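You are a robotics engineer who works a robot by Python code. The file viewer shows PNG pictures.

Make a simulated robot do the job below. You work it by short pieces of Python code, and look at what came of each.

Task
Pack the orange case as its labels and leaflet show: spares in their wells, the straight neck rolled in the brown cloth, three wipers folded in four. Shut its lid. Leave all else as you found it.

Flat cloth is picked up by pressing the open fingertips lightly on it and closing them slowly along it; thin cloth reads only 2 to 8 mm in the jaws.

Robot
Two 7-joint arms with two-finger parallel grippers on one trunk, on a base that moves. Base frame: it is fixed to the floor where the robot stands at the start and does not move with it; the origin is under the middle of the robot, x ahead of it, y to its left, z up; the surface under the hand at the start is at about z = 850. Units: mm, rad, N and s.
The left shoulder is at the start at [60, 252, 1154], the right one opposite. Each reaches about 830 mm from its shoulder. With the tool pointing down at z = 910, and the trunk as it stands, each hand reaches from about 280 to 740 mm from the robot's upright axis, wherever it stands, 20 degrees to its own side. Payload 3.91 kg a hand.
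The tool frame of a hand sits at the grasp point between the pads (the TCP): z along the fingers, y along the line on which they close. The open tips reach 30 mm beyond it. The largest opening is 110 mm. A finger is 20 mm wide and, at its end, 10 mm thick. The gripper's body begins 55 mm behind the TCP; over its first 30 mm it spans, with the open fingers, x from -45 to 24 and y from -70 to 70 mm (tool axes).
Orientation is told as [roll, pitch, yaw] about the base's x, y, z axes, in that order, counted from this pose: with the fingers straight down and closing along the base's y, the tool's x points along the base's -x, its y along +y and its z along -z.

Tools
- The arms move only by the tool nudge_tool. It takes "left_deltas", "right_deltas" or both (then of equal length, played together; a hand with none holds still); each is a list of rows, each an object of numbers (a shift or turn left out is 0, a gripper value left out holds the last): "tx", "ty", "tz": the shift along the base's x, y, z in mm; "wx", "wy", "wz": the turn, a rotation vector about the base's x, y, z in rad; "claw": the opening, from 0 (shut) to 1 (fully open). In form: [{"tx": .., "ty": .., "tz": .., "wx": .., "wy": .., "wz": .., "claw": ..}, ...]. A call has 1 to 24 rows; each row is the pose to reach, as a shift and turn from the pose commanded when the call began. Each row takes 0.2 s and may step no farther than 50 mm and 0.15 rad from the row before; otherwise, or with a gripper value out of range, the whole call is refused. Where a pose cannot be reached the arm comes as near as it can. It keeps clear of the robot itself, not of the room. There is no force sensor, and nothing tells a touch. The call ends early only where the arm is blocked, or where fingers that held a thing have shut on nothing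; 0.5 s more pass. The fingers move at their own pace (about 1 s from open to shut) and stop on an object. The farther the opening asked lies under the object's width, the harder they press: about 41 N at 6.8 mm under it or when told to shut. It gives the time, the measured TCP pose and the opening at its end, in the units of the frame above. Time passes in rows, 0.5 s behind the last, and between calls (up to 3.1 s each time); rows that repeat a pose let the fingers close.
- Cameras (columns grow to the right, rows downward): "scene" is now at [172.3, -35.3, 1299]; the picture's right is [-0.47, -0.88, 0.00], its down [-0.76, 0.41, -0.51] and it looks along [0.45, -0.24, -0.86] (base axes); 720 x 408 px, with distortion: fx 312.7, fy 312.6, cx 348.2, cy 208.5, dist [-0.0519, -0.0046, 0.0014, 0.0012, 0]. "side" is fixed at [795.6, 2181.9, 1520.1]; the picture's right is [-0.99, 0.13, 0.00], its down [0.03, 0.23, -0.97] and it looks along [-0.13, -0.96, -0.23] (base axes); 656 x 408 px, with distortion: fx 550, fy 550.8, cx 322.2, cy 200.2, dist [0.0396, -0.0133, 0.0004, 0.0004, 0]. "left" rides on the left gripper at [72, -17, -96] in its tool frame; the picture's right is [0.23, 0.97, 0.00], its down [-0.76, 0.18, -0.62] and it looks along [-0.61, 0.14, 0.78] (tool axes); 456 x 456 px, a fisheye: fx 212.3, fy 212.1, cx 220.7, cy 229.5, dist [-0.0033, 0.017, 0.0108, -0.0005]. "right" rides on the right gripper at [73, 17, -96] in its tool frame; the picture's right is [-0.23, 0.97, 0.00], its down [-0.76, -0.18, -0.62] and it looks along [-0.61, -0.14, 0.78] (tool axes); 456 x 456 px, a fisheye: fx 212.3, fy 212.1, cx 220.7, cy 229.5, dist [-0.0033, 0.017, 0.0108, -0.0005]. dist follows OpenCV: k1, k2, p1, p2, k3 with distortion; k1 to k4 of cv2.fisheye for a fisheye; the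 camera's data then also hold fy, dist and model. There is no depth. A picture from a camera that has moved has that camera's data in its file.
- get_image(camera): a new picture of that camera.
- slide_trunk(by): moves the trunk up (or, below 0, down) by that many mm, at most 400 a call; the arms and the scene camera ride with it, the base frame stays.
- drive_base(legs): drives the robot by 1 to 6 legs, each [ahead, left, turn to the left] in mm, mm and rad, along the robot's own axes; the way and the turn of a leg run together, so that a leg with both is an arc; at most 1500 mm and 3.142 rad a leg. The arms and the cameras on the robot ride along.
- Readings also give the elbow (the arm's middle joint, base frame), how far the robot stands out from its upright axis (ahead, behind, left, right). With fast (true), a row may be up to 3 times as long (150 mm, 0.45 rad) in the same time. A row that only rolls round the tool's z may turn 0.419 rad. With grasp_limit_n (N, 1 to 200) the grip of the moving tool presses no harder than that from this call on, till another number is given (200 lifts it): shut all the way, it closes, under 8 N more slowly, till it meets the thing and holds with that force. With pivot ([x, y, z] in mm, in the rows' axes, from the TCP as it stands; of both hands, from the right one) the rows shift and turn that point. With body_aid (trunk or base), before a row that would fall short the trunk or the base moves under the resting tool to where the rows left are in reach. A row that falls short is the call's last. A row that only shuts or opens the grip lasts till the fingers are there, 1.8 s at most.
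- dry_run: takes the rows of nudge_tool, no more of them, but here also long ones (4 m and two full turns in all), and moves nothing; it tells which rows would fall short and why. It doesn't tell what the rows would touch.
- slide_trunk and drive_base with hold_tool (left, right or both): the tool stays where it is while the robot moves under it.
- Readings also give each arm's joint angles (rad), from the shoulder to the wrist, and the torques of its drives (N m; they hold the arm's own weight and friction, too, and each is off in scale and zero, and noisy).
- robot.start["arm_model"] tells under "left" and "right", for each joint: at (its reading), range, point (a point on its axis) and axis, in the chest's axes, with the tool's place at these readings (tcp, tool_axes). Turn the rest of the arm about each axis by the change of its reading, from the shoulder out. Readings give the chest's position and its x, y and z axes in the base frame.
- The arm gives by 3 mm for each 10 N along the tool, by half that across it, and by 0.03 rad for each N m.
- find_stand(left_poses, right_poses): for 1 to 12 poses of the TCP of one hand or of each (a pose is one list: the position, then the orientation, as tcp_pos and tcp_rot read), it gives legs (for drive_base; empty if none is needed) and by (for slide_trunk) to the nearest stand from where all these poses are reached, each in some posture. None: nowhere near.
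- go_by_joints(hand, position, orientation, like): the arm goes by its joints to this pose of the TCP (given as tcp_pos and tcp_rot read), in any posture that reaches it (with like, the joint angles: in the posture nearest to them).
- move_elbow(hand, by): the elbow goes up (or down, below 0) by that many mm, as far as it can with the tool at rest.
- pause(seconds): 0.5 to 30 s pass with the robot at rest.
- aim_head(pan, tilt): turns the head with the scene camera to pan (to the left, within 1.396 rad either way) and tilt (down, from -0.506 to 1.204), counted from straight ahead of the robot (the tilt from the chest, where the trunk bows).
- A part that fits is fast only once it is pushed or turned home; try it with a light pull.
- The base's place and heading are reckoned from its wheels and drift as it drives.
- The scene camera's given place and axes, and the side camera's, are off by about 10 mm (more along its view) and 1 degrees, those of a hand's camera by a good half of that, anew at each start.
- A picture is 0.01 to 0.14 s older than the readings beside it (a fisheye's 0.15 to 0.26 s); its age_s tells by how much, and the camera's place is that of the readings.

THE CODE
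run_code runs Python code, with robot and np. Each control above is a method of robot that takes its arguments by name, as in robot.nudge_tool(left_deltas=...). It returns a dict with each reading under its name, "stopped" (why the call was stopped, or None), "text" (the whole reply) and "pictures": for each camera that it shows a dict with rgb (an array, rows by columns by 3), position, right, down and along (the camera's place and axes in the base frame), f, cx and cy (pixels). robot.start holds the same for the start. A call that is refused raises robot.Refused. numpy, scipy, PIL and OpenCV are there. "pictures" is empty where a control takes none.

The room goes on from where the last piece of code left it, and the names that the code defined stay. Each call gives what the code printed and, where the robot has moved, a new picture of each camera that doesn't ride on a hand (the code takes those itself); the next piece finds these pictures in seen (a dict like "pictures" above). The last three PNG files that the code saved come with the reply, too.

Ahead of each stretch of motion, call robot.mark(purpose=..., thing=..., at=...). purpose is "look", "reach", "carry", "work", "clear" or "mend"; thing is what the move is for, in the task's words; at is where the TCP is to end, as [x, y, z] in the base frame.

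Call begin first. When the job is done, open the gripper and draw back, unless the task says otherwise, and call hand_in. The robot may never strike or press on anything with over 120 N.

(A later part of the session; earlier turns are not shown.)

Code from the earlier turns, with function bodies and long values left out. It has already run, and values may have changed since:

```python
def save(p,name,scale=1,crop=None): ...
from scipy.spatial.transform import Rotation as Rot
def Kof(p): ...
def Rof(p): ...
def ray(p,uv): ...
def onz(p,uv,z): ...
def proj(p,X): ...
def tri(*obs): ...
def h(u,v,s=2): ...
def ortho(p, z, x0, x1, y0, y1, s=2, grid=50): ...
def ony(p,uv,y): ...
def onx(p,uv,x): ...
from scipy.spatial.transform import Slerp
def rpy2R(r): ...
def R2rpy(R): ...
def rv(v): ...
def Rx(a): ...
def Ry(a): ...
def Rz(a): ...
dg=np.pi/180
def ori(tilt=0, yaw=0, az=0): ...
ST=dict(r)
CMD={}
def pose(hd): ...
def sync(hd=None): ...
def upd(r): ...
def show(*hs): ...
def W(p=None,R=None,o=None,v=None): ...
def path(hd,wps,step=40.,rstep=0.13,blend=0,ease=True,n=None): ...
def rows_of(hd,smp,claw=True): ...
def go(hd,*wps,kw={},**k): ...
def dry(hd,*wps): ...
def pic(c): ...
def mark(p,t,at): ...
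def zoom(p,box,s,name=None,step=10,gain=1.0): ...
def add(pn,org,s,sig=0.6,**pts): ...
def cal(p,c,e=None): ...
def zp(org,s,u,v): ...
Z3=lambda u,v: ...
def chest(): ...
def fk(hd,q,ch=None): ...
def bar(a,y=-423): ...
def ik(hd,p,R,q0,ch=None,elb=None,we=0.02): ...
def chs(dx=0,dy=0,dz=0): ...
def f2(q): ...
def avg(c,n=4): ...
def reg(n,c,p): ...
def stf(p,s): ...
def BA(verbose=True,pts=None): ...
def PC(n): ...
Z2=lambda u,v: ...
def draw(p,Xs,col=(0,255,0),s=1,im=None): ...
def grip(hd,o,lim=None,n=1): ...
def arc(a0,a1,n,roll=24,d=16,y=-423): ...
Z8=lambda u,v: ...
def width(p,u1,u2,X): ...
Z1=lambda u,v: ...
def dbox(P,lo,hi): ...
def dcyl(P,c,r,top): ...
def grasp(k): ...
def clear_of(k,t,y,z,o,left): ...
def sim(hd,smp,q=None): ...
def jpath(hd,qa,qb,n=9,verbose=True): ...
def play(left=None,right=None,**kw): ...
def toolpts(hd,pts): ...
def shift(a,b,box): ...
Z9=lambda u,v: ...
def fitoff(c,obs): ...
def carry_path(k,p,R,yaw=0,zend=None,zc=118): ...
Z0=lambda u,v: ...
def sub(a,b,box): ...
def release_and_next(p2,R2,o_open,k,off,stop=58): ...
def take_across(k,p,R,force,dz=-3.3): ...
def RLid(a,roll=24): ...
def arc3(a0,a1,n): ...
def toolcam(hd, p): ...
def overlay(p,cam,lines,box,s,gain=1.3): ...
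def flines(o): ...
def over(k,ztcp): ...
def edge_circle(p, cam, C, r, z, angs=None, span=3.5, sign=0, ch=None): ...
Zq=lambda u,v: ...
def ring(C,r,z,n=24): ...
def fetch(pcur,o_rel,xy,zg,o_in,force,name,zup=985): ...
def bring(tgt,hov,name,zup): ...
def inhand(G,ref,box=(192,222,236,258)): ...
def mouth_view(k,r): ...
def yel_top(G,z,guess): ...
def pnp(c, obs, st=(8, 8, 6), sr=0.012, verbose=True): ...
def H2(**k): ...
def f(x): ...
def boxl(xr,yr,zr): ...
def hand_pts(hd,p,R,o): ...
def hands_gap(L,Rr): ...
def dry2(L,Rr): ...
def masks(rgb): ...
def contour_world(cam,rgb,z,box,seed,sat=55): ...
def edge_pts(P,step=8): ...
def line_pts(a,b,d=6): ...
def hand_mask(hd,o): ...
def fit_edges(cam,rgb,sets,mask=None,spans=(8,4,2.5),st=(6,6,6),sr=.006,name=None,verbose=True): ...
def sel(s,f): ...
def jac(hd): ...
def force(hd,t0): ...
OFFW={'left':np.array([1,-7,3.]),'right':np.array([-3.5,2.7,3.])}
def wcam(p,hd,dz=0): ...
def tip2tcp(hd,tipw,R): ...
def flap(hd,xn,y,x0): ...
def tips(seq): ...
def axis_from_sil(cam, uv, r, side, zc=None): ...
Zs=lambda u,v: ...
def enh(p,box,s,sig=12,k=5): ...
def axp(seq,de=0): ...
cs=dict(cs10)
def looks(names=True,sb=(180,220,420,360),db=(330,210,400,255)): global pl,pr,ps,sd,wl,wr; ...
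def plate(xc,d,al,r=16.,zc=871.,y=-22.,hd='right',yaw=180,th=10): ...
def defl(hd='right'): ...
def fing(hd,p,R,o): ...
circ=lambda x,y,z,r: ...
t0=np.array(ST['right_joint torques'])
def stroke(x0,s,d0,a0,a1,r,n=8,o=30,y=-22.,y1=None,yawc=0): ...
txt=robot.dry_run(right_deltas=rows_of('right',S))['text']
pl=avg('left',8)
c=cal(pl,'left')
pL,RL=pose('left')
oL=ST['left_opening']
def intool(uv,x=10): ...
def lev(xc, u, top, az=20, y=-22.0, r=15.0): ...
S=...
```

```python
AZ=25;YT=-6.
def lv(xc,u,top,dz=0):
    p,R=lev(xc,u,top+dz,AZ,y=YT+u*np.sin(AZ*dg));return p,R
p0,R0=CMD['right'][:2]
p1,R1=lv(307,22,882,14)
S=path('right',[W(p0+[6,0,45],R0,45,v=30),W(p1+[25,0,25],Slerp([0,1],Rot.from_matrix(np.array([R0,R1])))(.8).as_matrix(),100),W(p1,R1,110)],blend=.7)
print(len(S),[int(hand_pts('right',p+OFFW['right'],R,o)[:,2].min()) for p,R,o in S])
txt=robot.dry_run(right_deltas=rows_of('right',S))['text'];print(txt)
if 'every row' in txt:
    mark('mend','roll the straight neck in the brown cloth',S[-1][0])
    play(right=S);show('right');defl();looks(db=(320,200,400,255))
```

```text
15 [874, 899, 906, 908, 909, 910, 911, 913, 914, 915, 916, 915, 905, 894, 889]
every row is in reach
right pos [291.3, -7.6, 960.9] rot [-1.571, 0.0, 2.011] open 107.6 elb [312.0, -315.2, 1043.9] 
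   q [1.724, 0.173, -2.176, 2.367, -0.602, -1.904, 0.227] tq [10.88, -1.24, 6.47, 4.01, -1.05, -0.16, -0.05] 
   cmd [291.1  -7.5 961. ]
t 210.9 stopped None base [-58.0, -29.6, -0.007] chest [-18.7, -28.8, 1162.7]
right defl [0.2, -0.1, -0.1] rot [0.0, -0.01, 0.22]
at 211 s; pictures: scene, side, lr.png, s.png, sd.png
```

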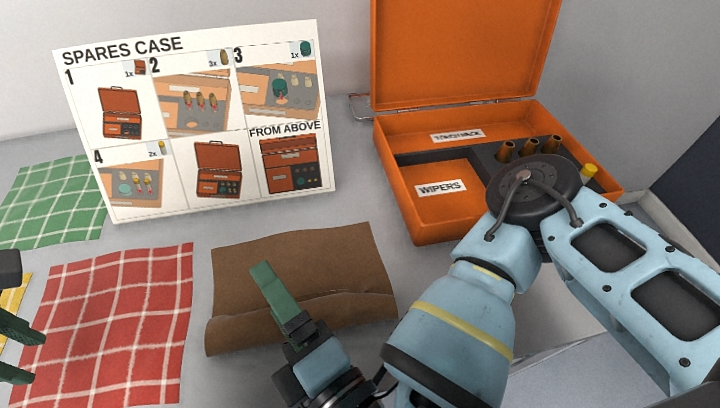

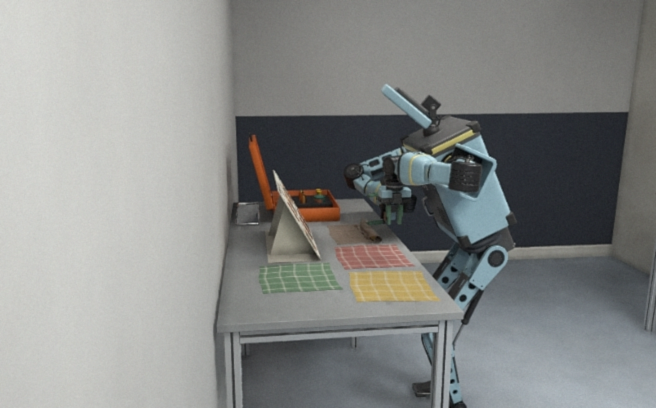

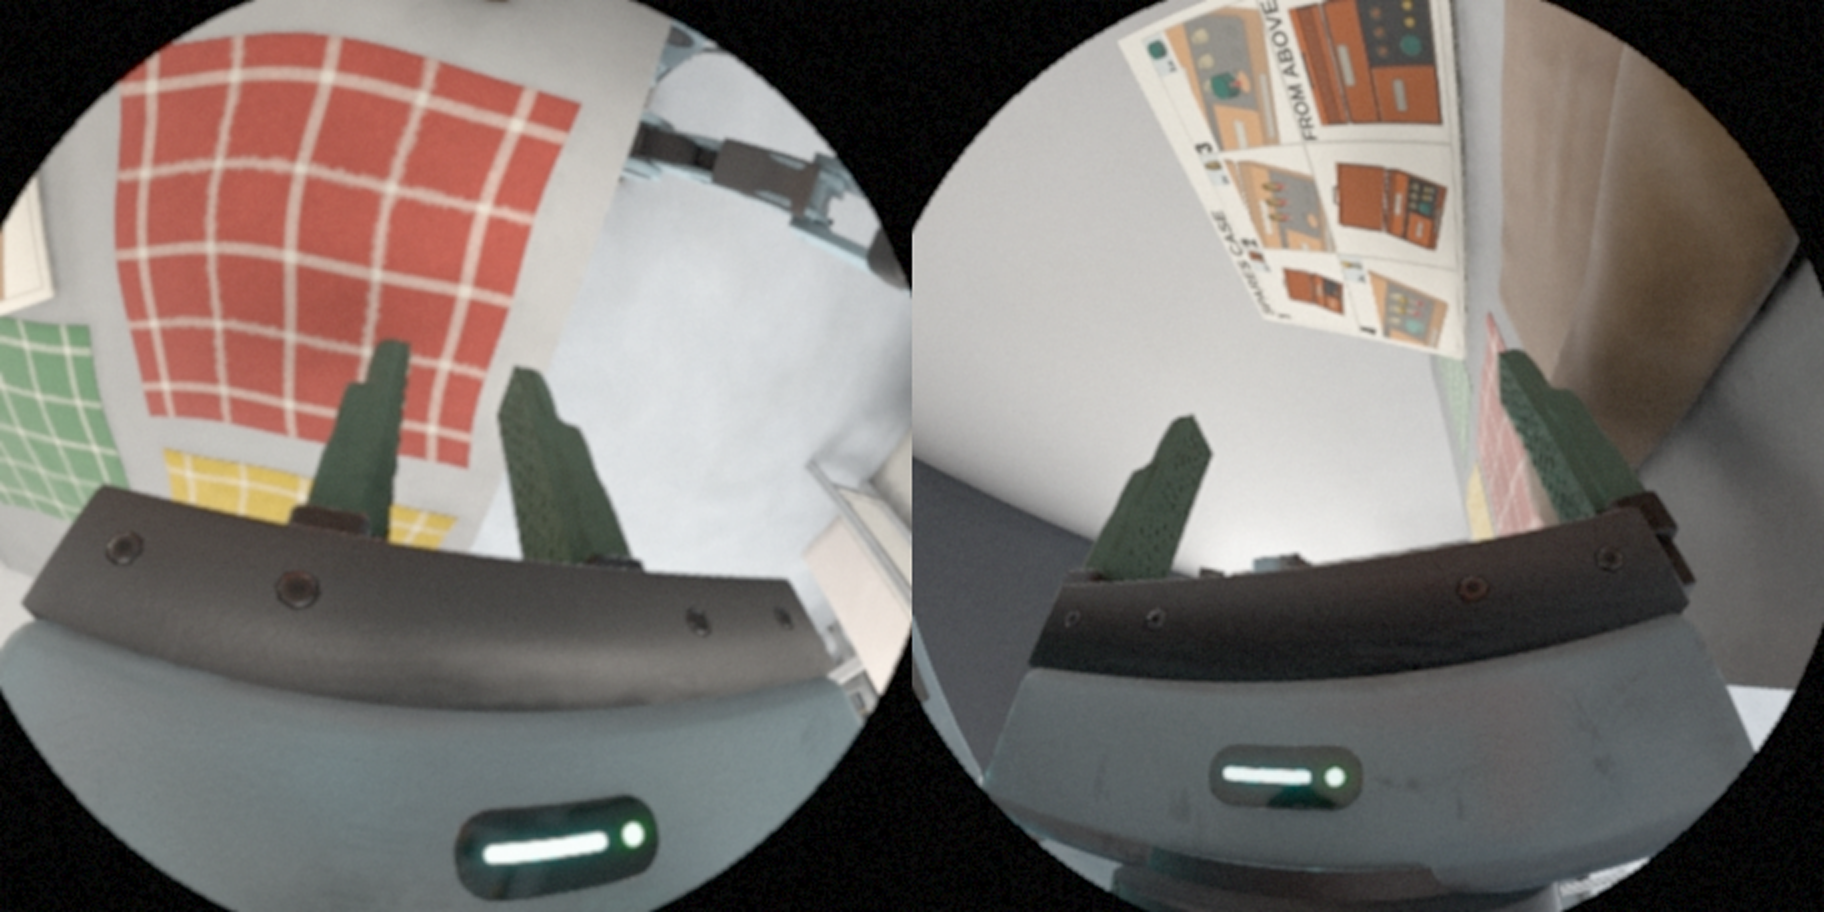

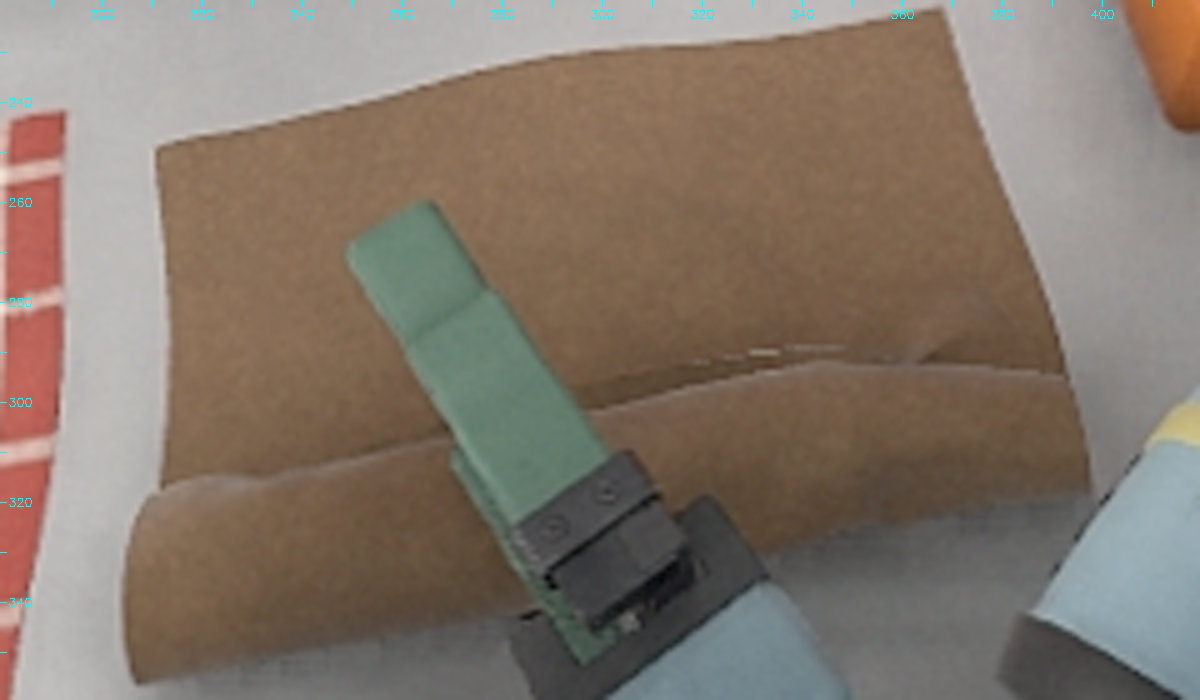

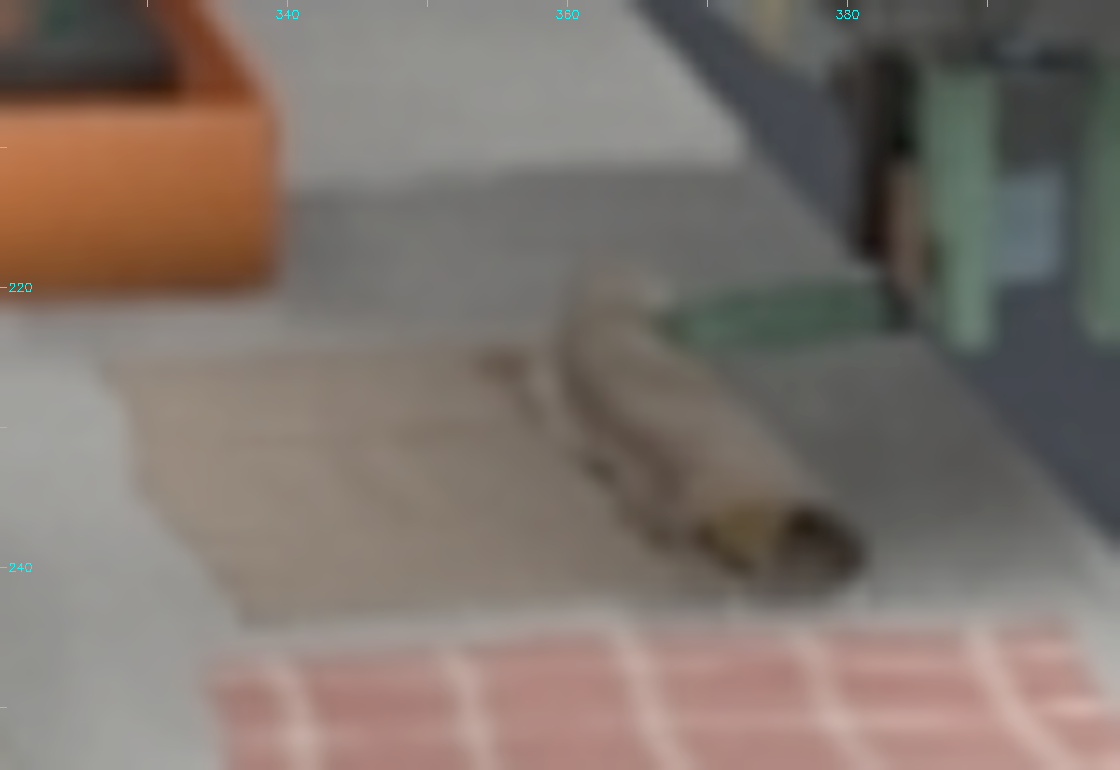

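```python
for uv in [(230,316),(260,309),(310,299.5),(330,295),(345,292)]:
    print([axis_from_sil(cs,uv,r,-1,855.3+r+1).round(1).tolist() for r in (15,17)])
t0=np.array(ST['right_joint torques'])
pb,Rb=lv(309,20,879)
S=path('right',[W(pb+[0,0,5],Rb,110,v=12),W(pb,Rb,110,v=5)],ease=False)
mark('work','roll the straight neck in the brown cloth',pb)
play(right=S);defl();print(force('right',t0),ST['right_opening']);looks(db=(320,200,400,255))
```

```text
[[310.1, 78.4], [307.1, 77.5]]
[[312.5, 35.7], [309.5, 35.1]]
[[313.1, -37.0], [310.0, -37.1]]
[[314.3, -66.9], [311.2, -66.8]]
[[314.6, -89.5], [311.5, -89.3]]
right defl [-0.7, 0.1, 2.6] rot [0.2, -0.43, 0.11]
([-0.3, -0.4, 8.4], 8.4, [-2.3, 0.82, -2.71, -1.01, 1.76, 0.38, 0.03]) 108.8
at 212 s; pictures: scene, side, lr.png, s.png, sd.png
```

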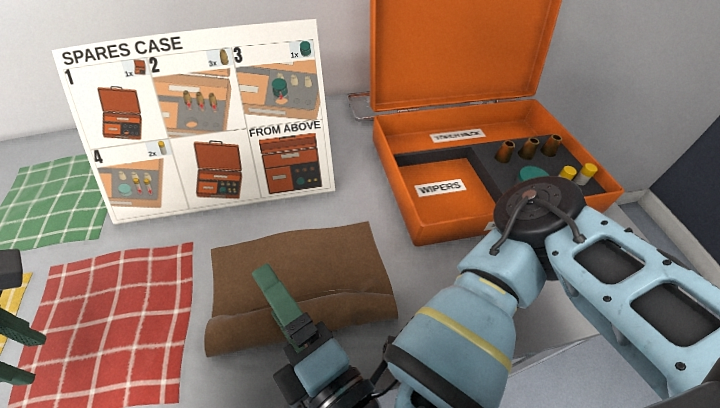

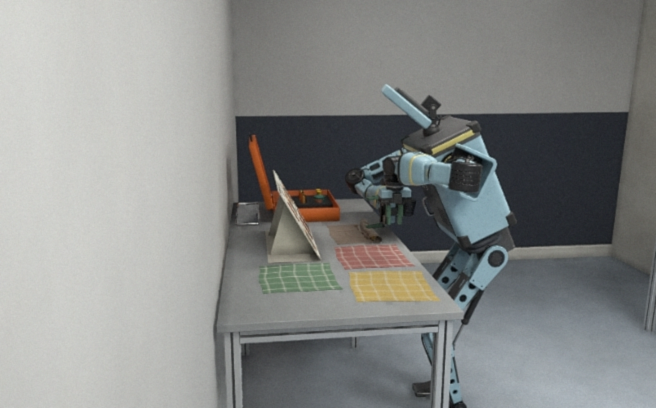

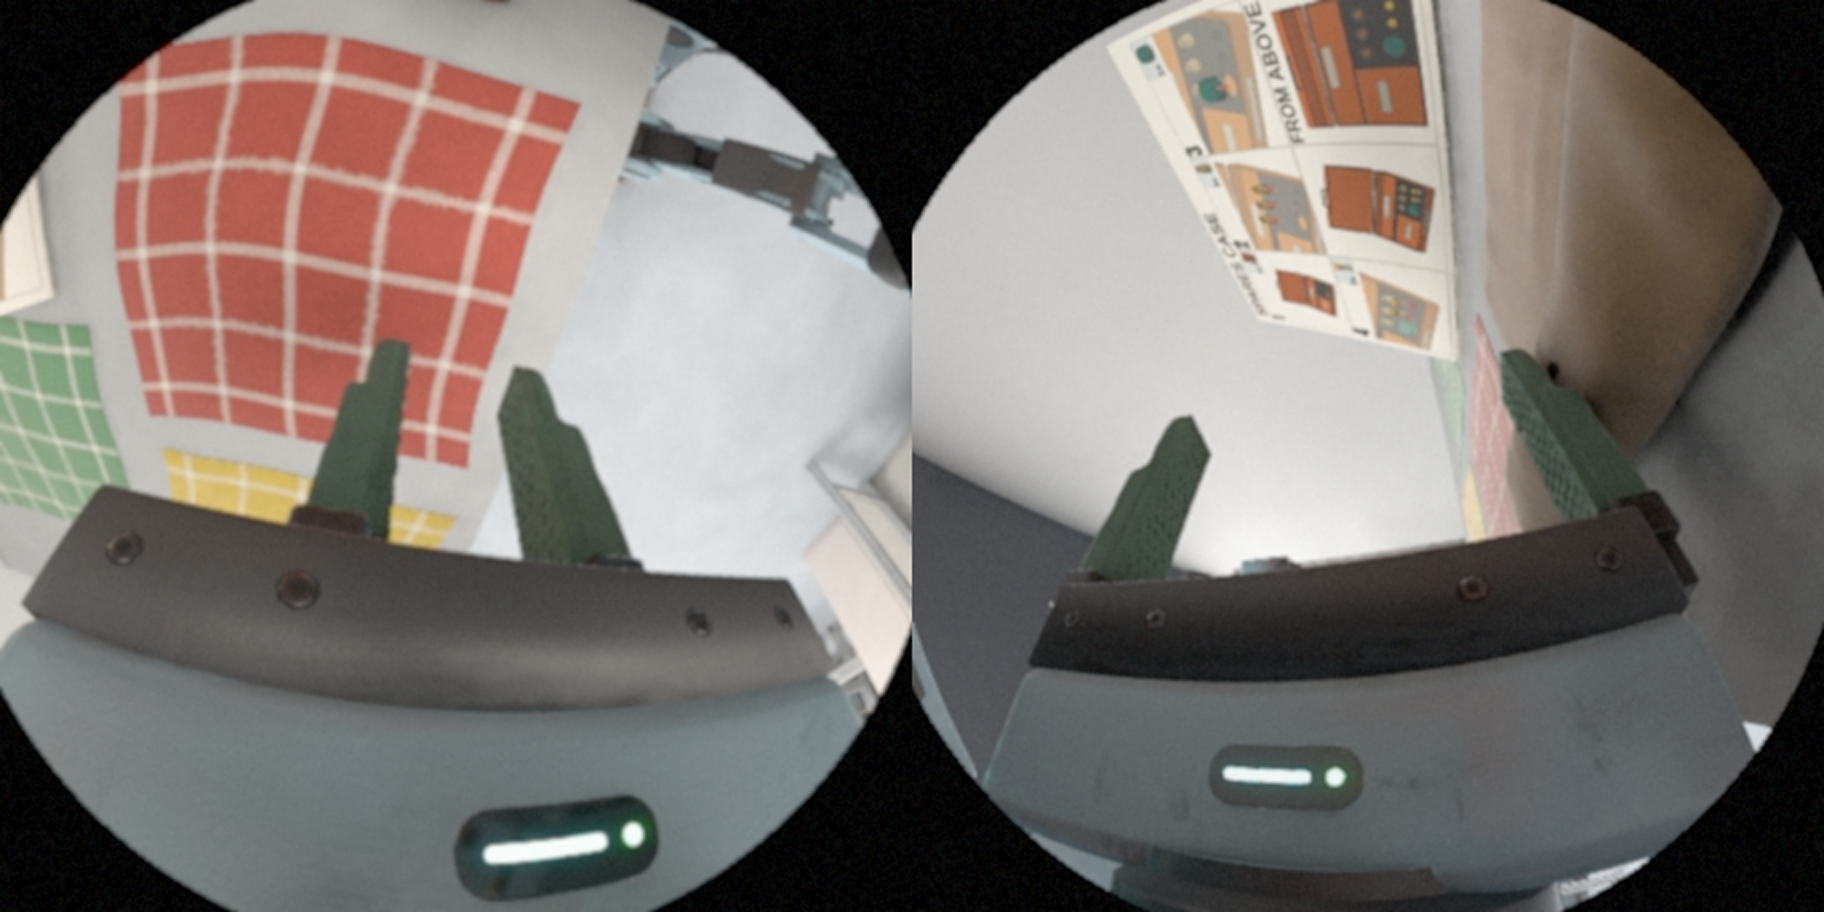

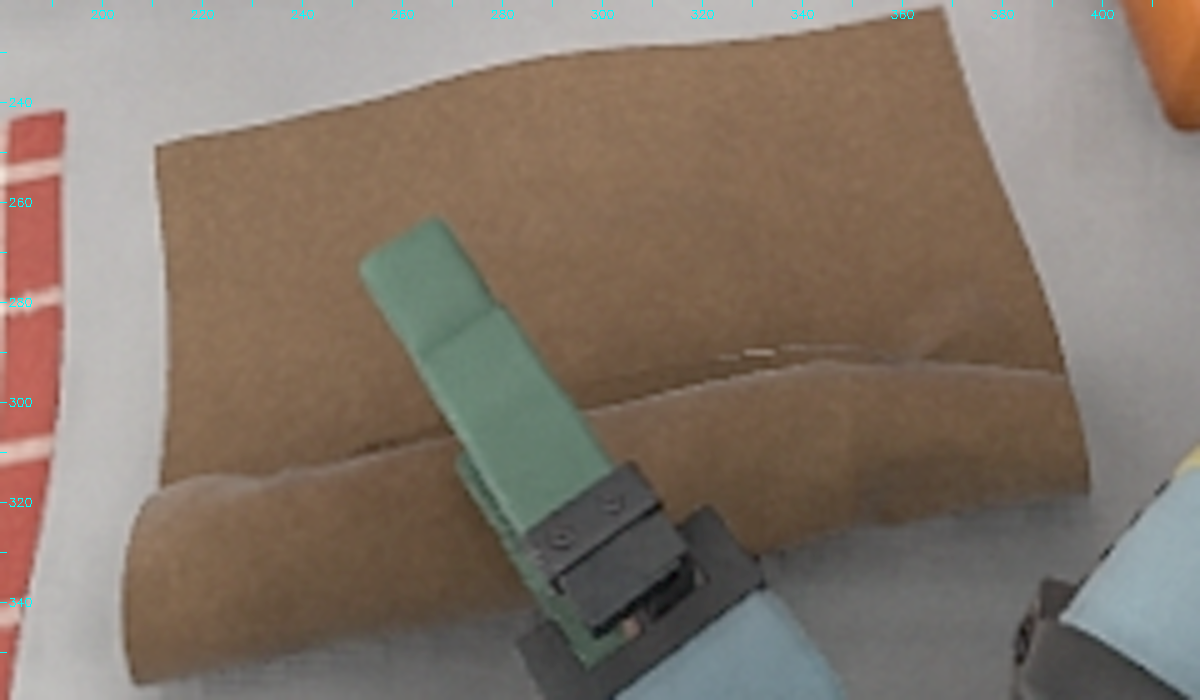

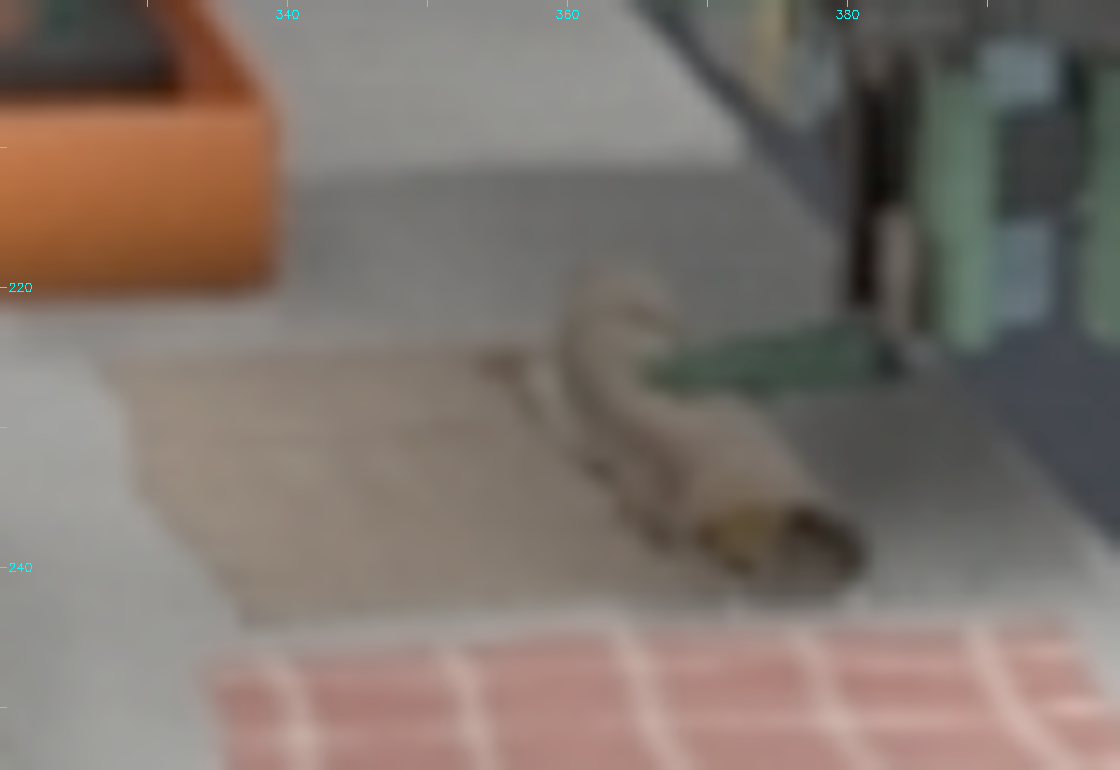

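```python
ca=np.cos(AZ*dg)
def lstroke(x0,u0,ss,top):
    return [(*lv(x0+s,u0-s/ca,top),110) for s in ss]
S=lstroke(309,20,[2,6,10,15,20,25,28],879.3)
print([p.round(1).tolist() for p,R,o in S])
mark('work','roll the straight neck in the brown cloth',S[-1][0])
play(right=S);defl();print(force('right',t0),ST['right_opening']);looks(db=(320,200,400,255))
```

```text
[[298.9, -7.5, 944.4], [306.9, -7.5, 947.0], [314.9, -7.5, 948.2], [324.9, -7.5, 948.3], [334.9, -7.5, 948.3], [344.9, -7.5, 948.3], [350.9, -7.5, 948.3]]
right defl [-0.5, 0.4, 1.8] rot [0.06, 0.27, 0.11]
([-1.5, 0.6, 3.7], 3.7, [-1.57, 0.98, -0.88, -1.09, 0.84, -0.14, -0.12]) 109.2
at 214 s; pictures: scene, side, lr.png, s.png, sd.png
```

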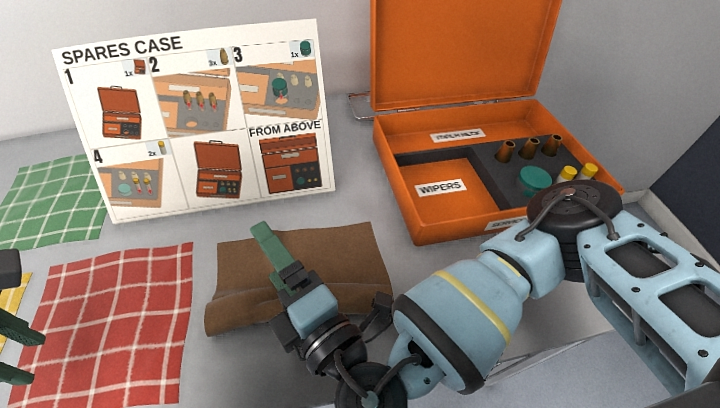

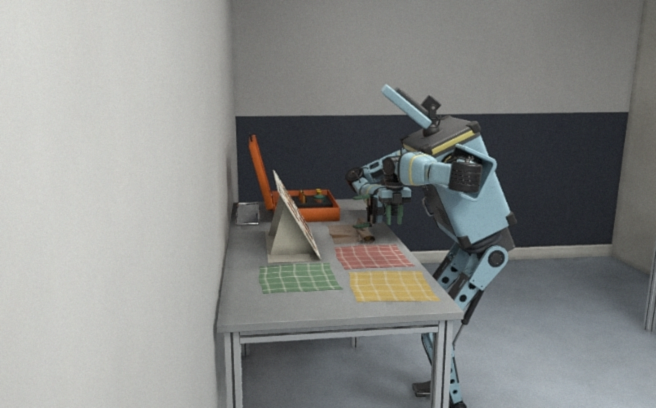

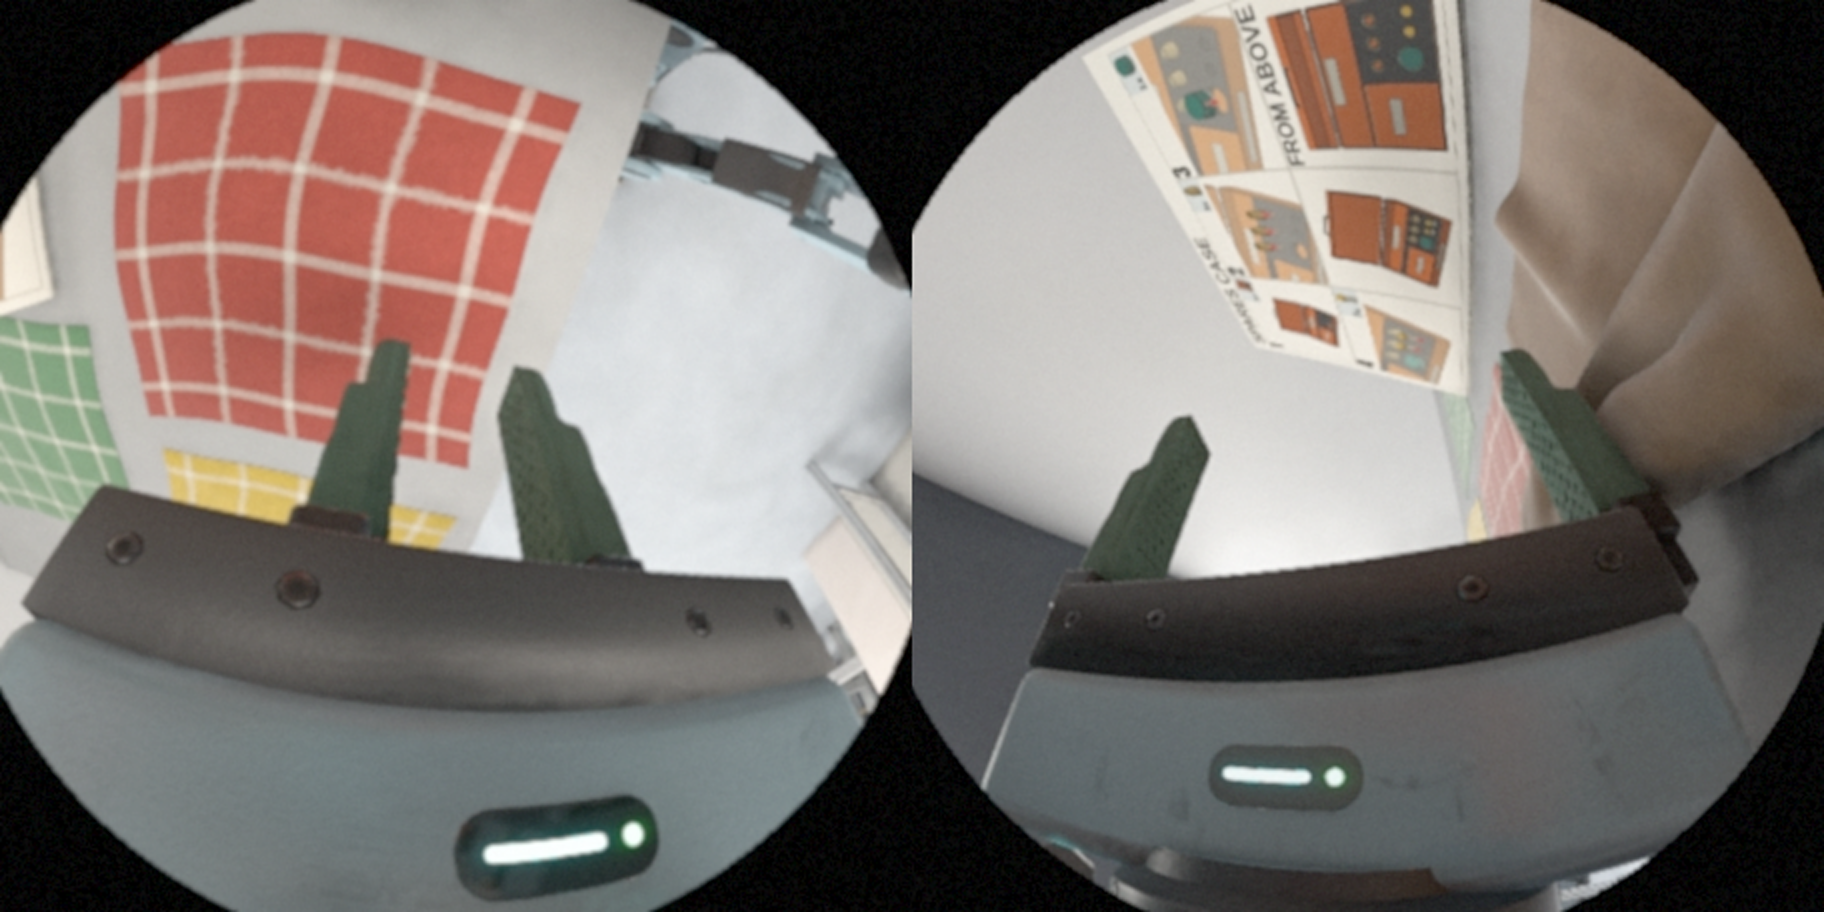

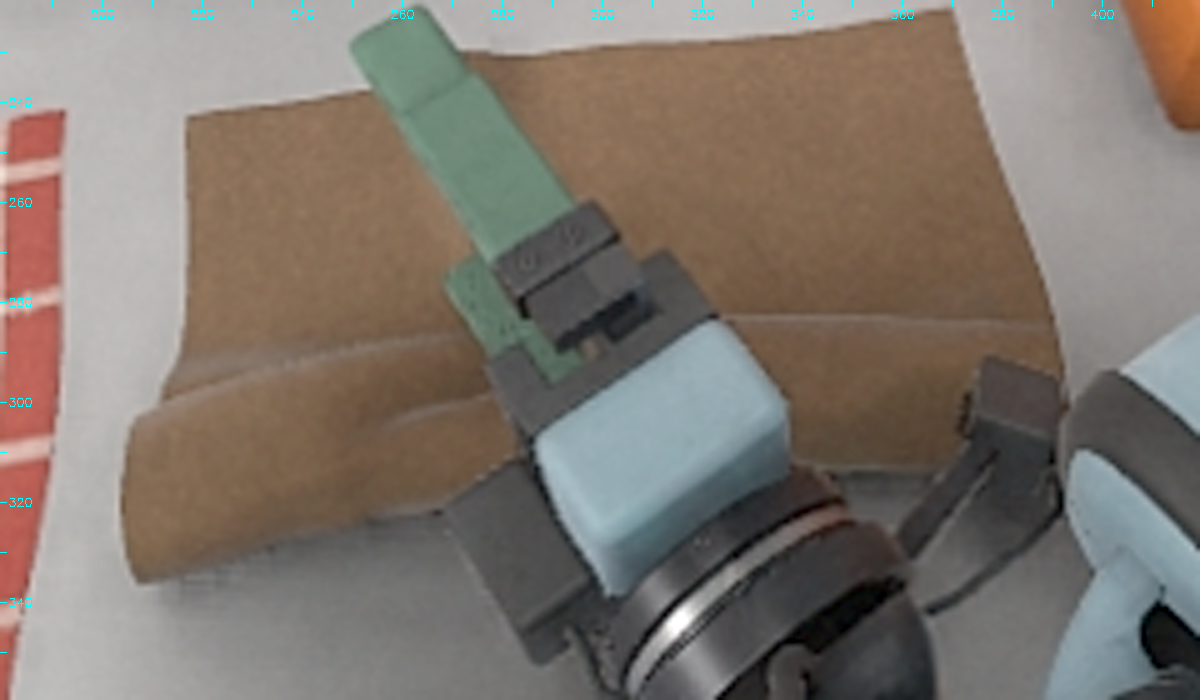

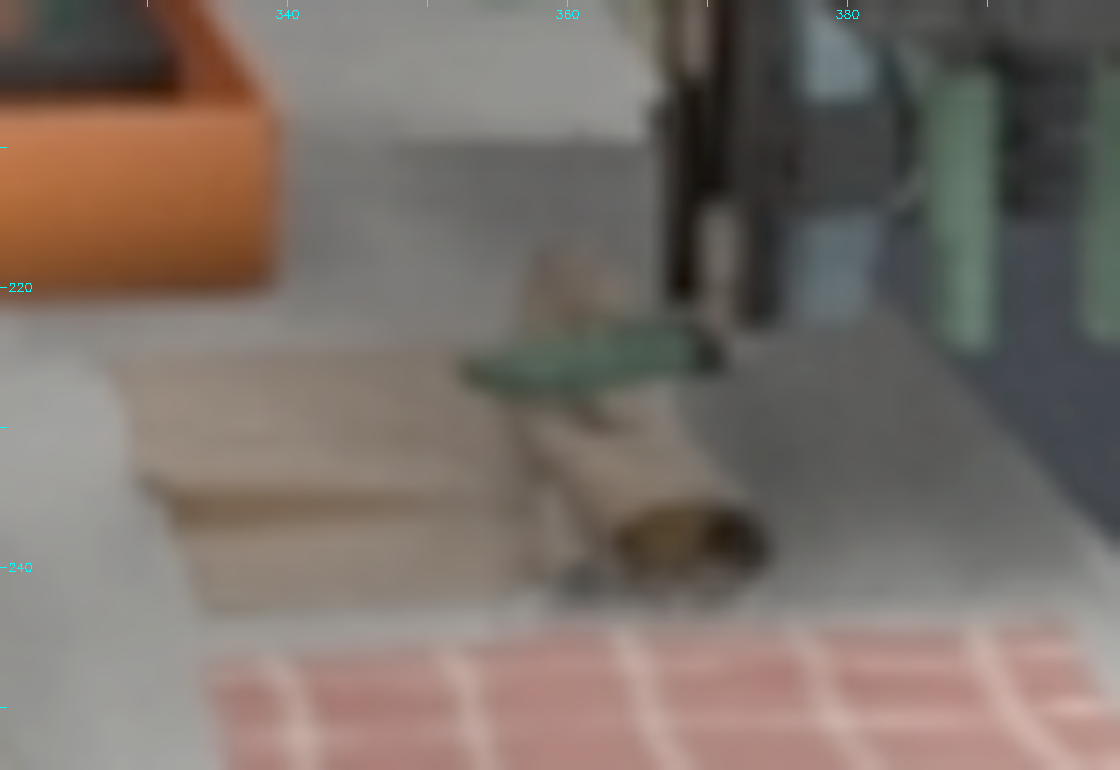

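```python
S=lstroke(309,20,[31,36,42,48,54,60,65,68],878.8)
mark('work','roll the straight neck in the brown cloth',S[-1][0])
play(right=S);defl();print(force('right',t0),ST['right_opening']);looks(sb=(180,200,420,340),db=(320,200,400,255))
```

```text
right defl [-0.8, 0.2, 1.8] rot [-0.01, 0.55, -0.01]
([-6.2, -1.8, 2.0], 1.6, [0.7, 1.5, 0.0, -2.09, 0.44, -0.09, -0.05]) 109.6
at 216 s; pictures: scene, side, lr.png, s.png, sd.png
```

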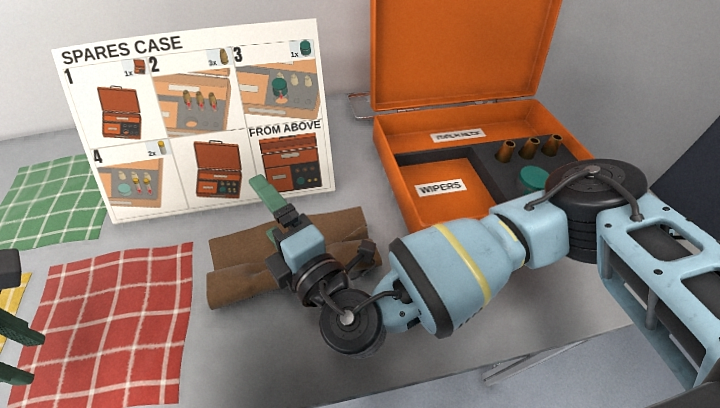

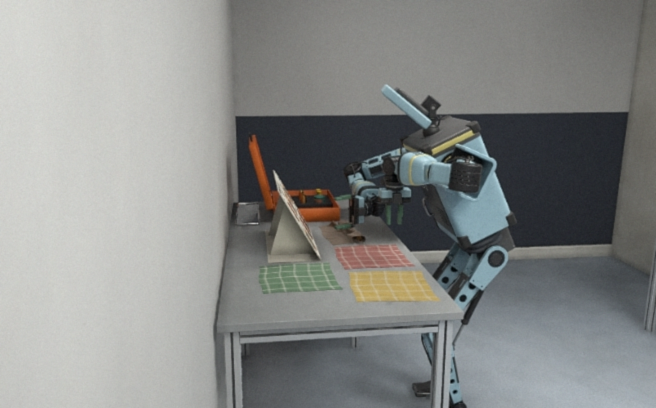

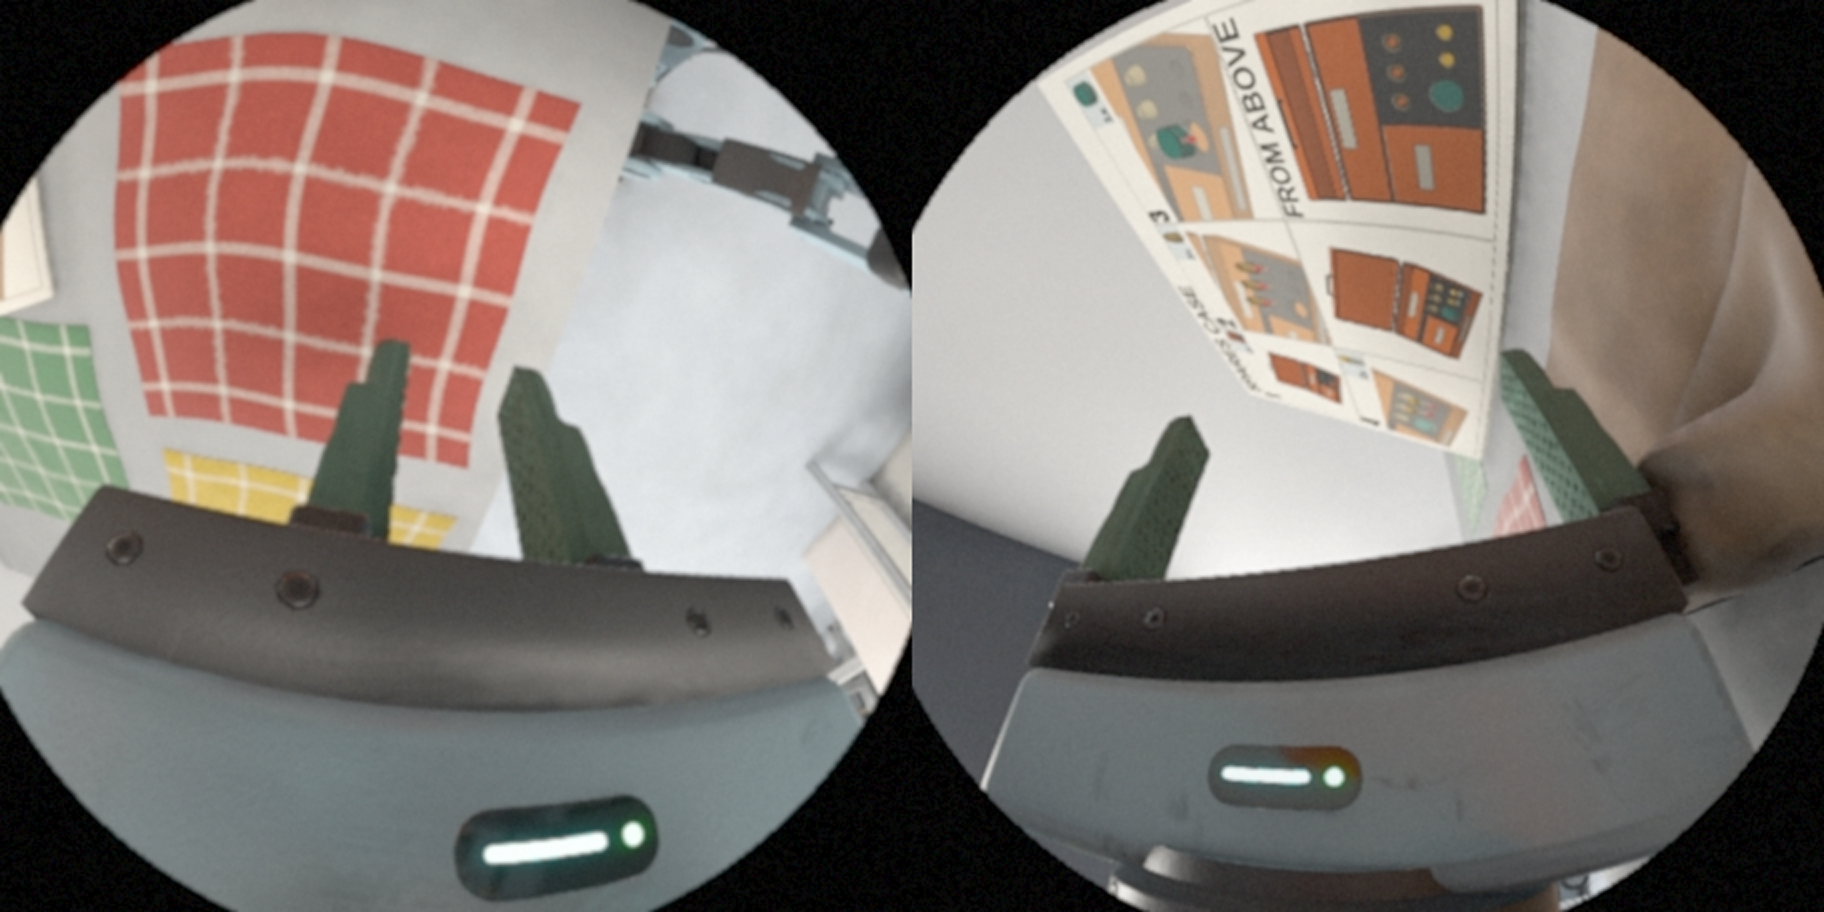

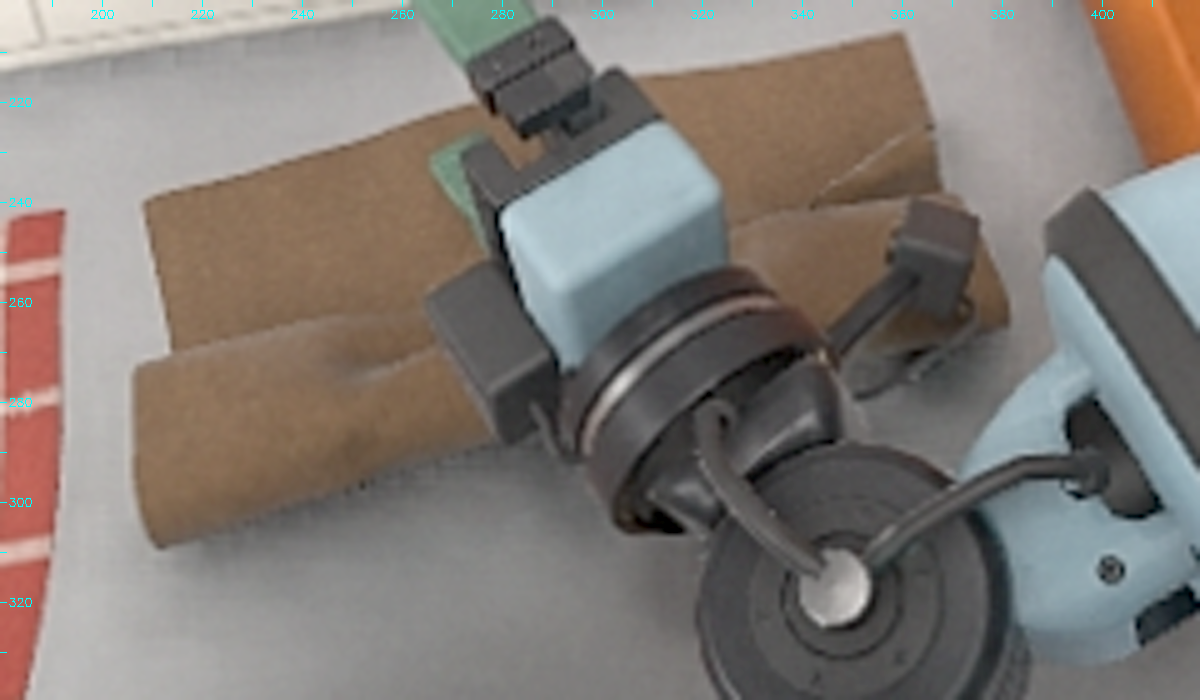

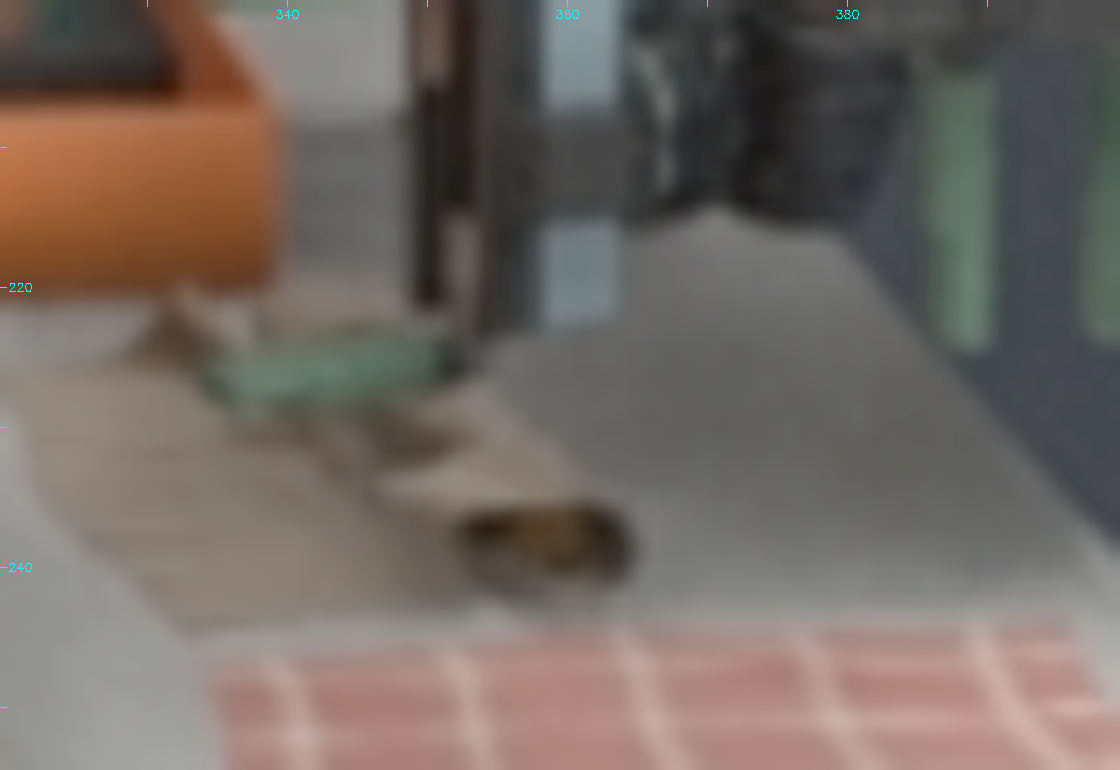

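```python
p0,R0=CMD['right'][:2]
p1,R1=lv(376,20,882,16)
S=path('right',[W(p0+[0,0,18],R0,110,v=18),W(p1,R1,110,v=28)],blend=.4)
mark('reach','straight neck in the brown cloth',p1)
play(right=S);defl();looks(sb=(180,190,420,330),db=(315,200,395,255))
o1=ortho(cs,880,320,530,-200,140,3.5);save((255*(o1/255.)**(1/1.5)).astype(np.uint8),'lr.png')
```

```text
right defl [0.0, -0.4, 0.1] rot [0.0, -0.01, 0.11]
at 218 s; pictures: scene, side, s.png, sd.png, lr.png
```

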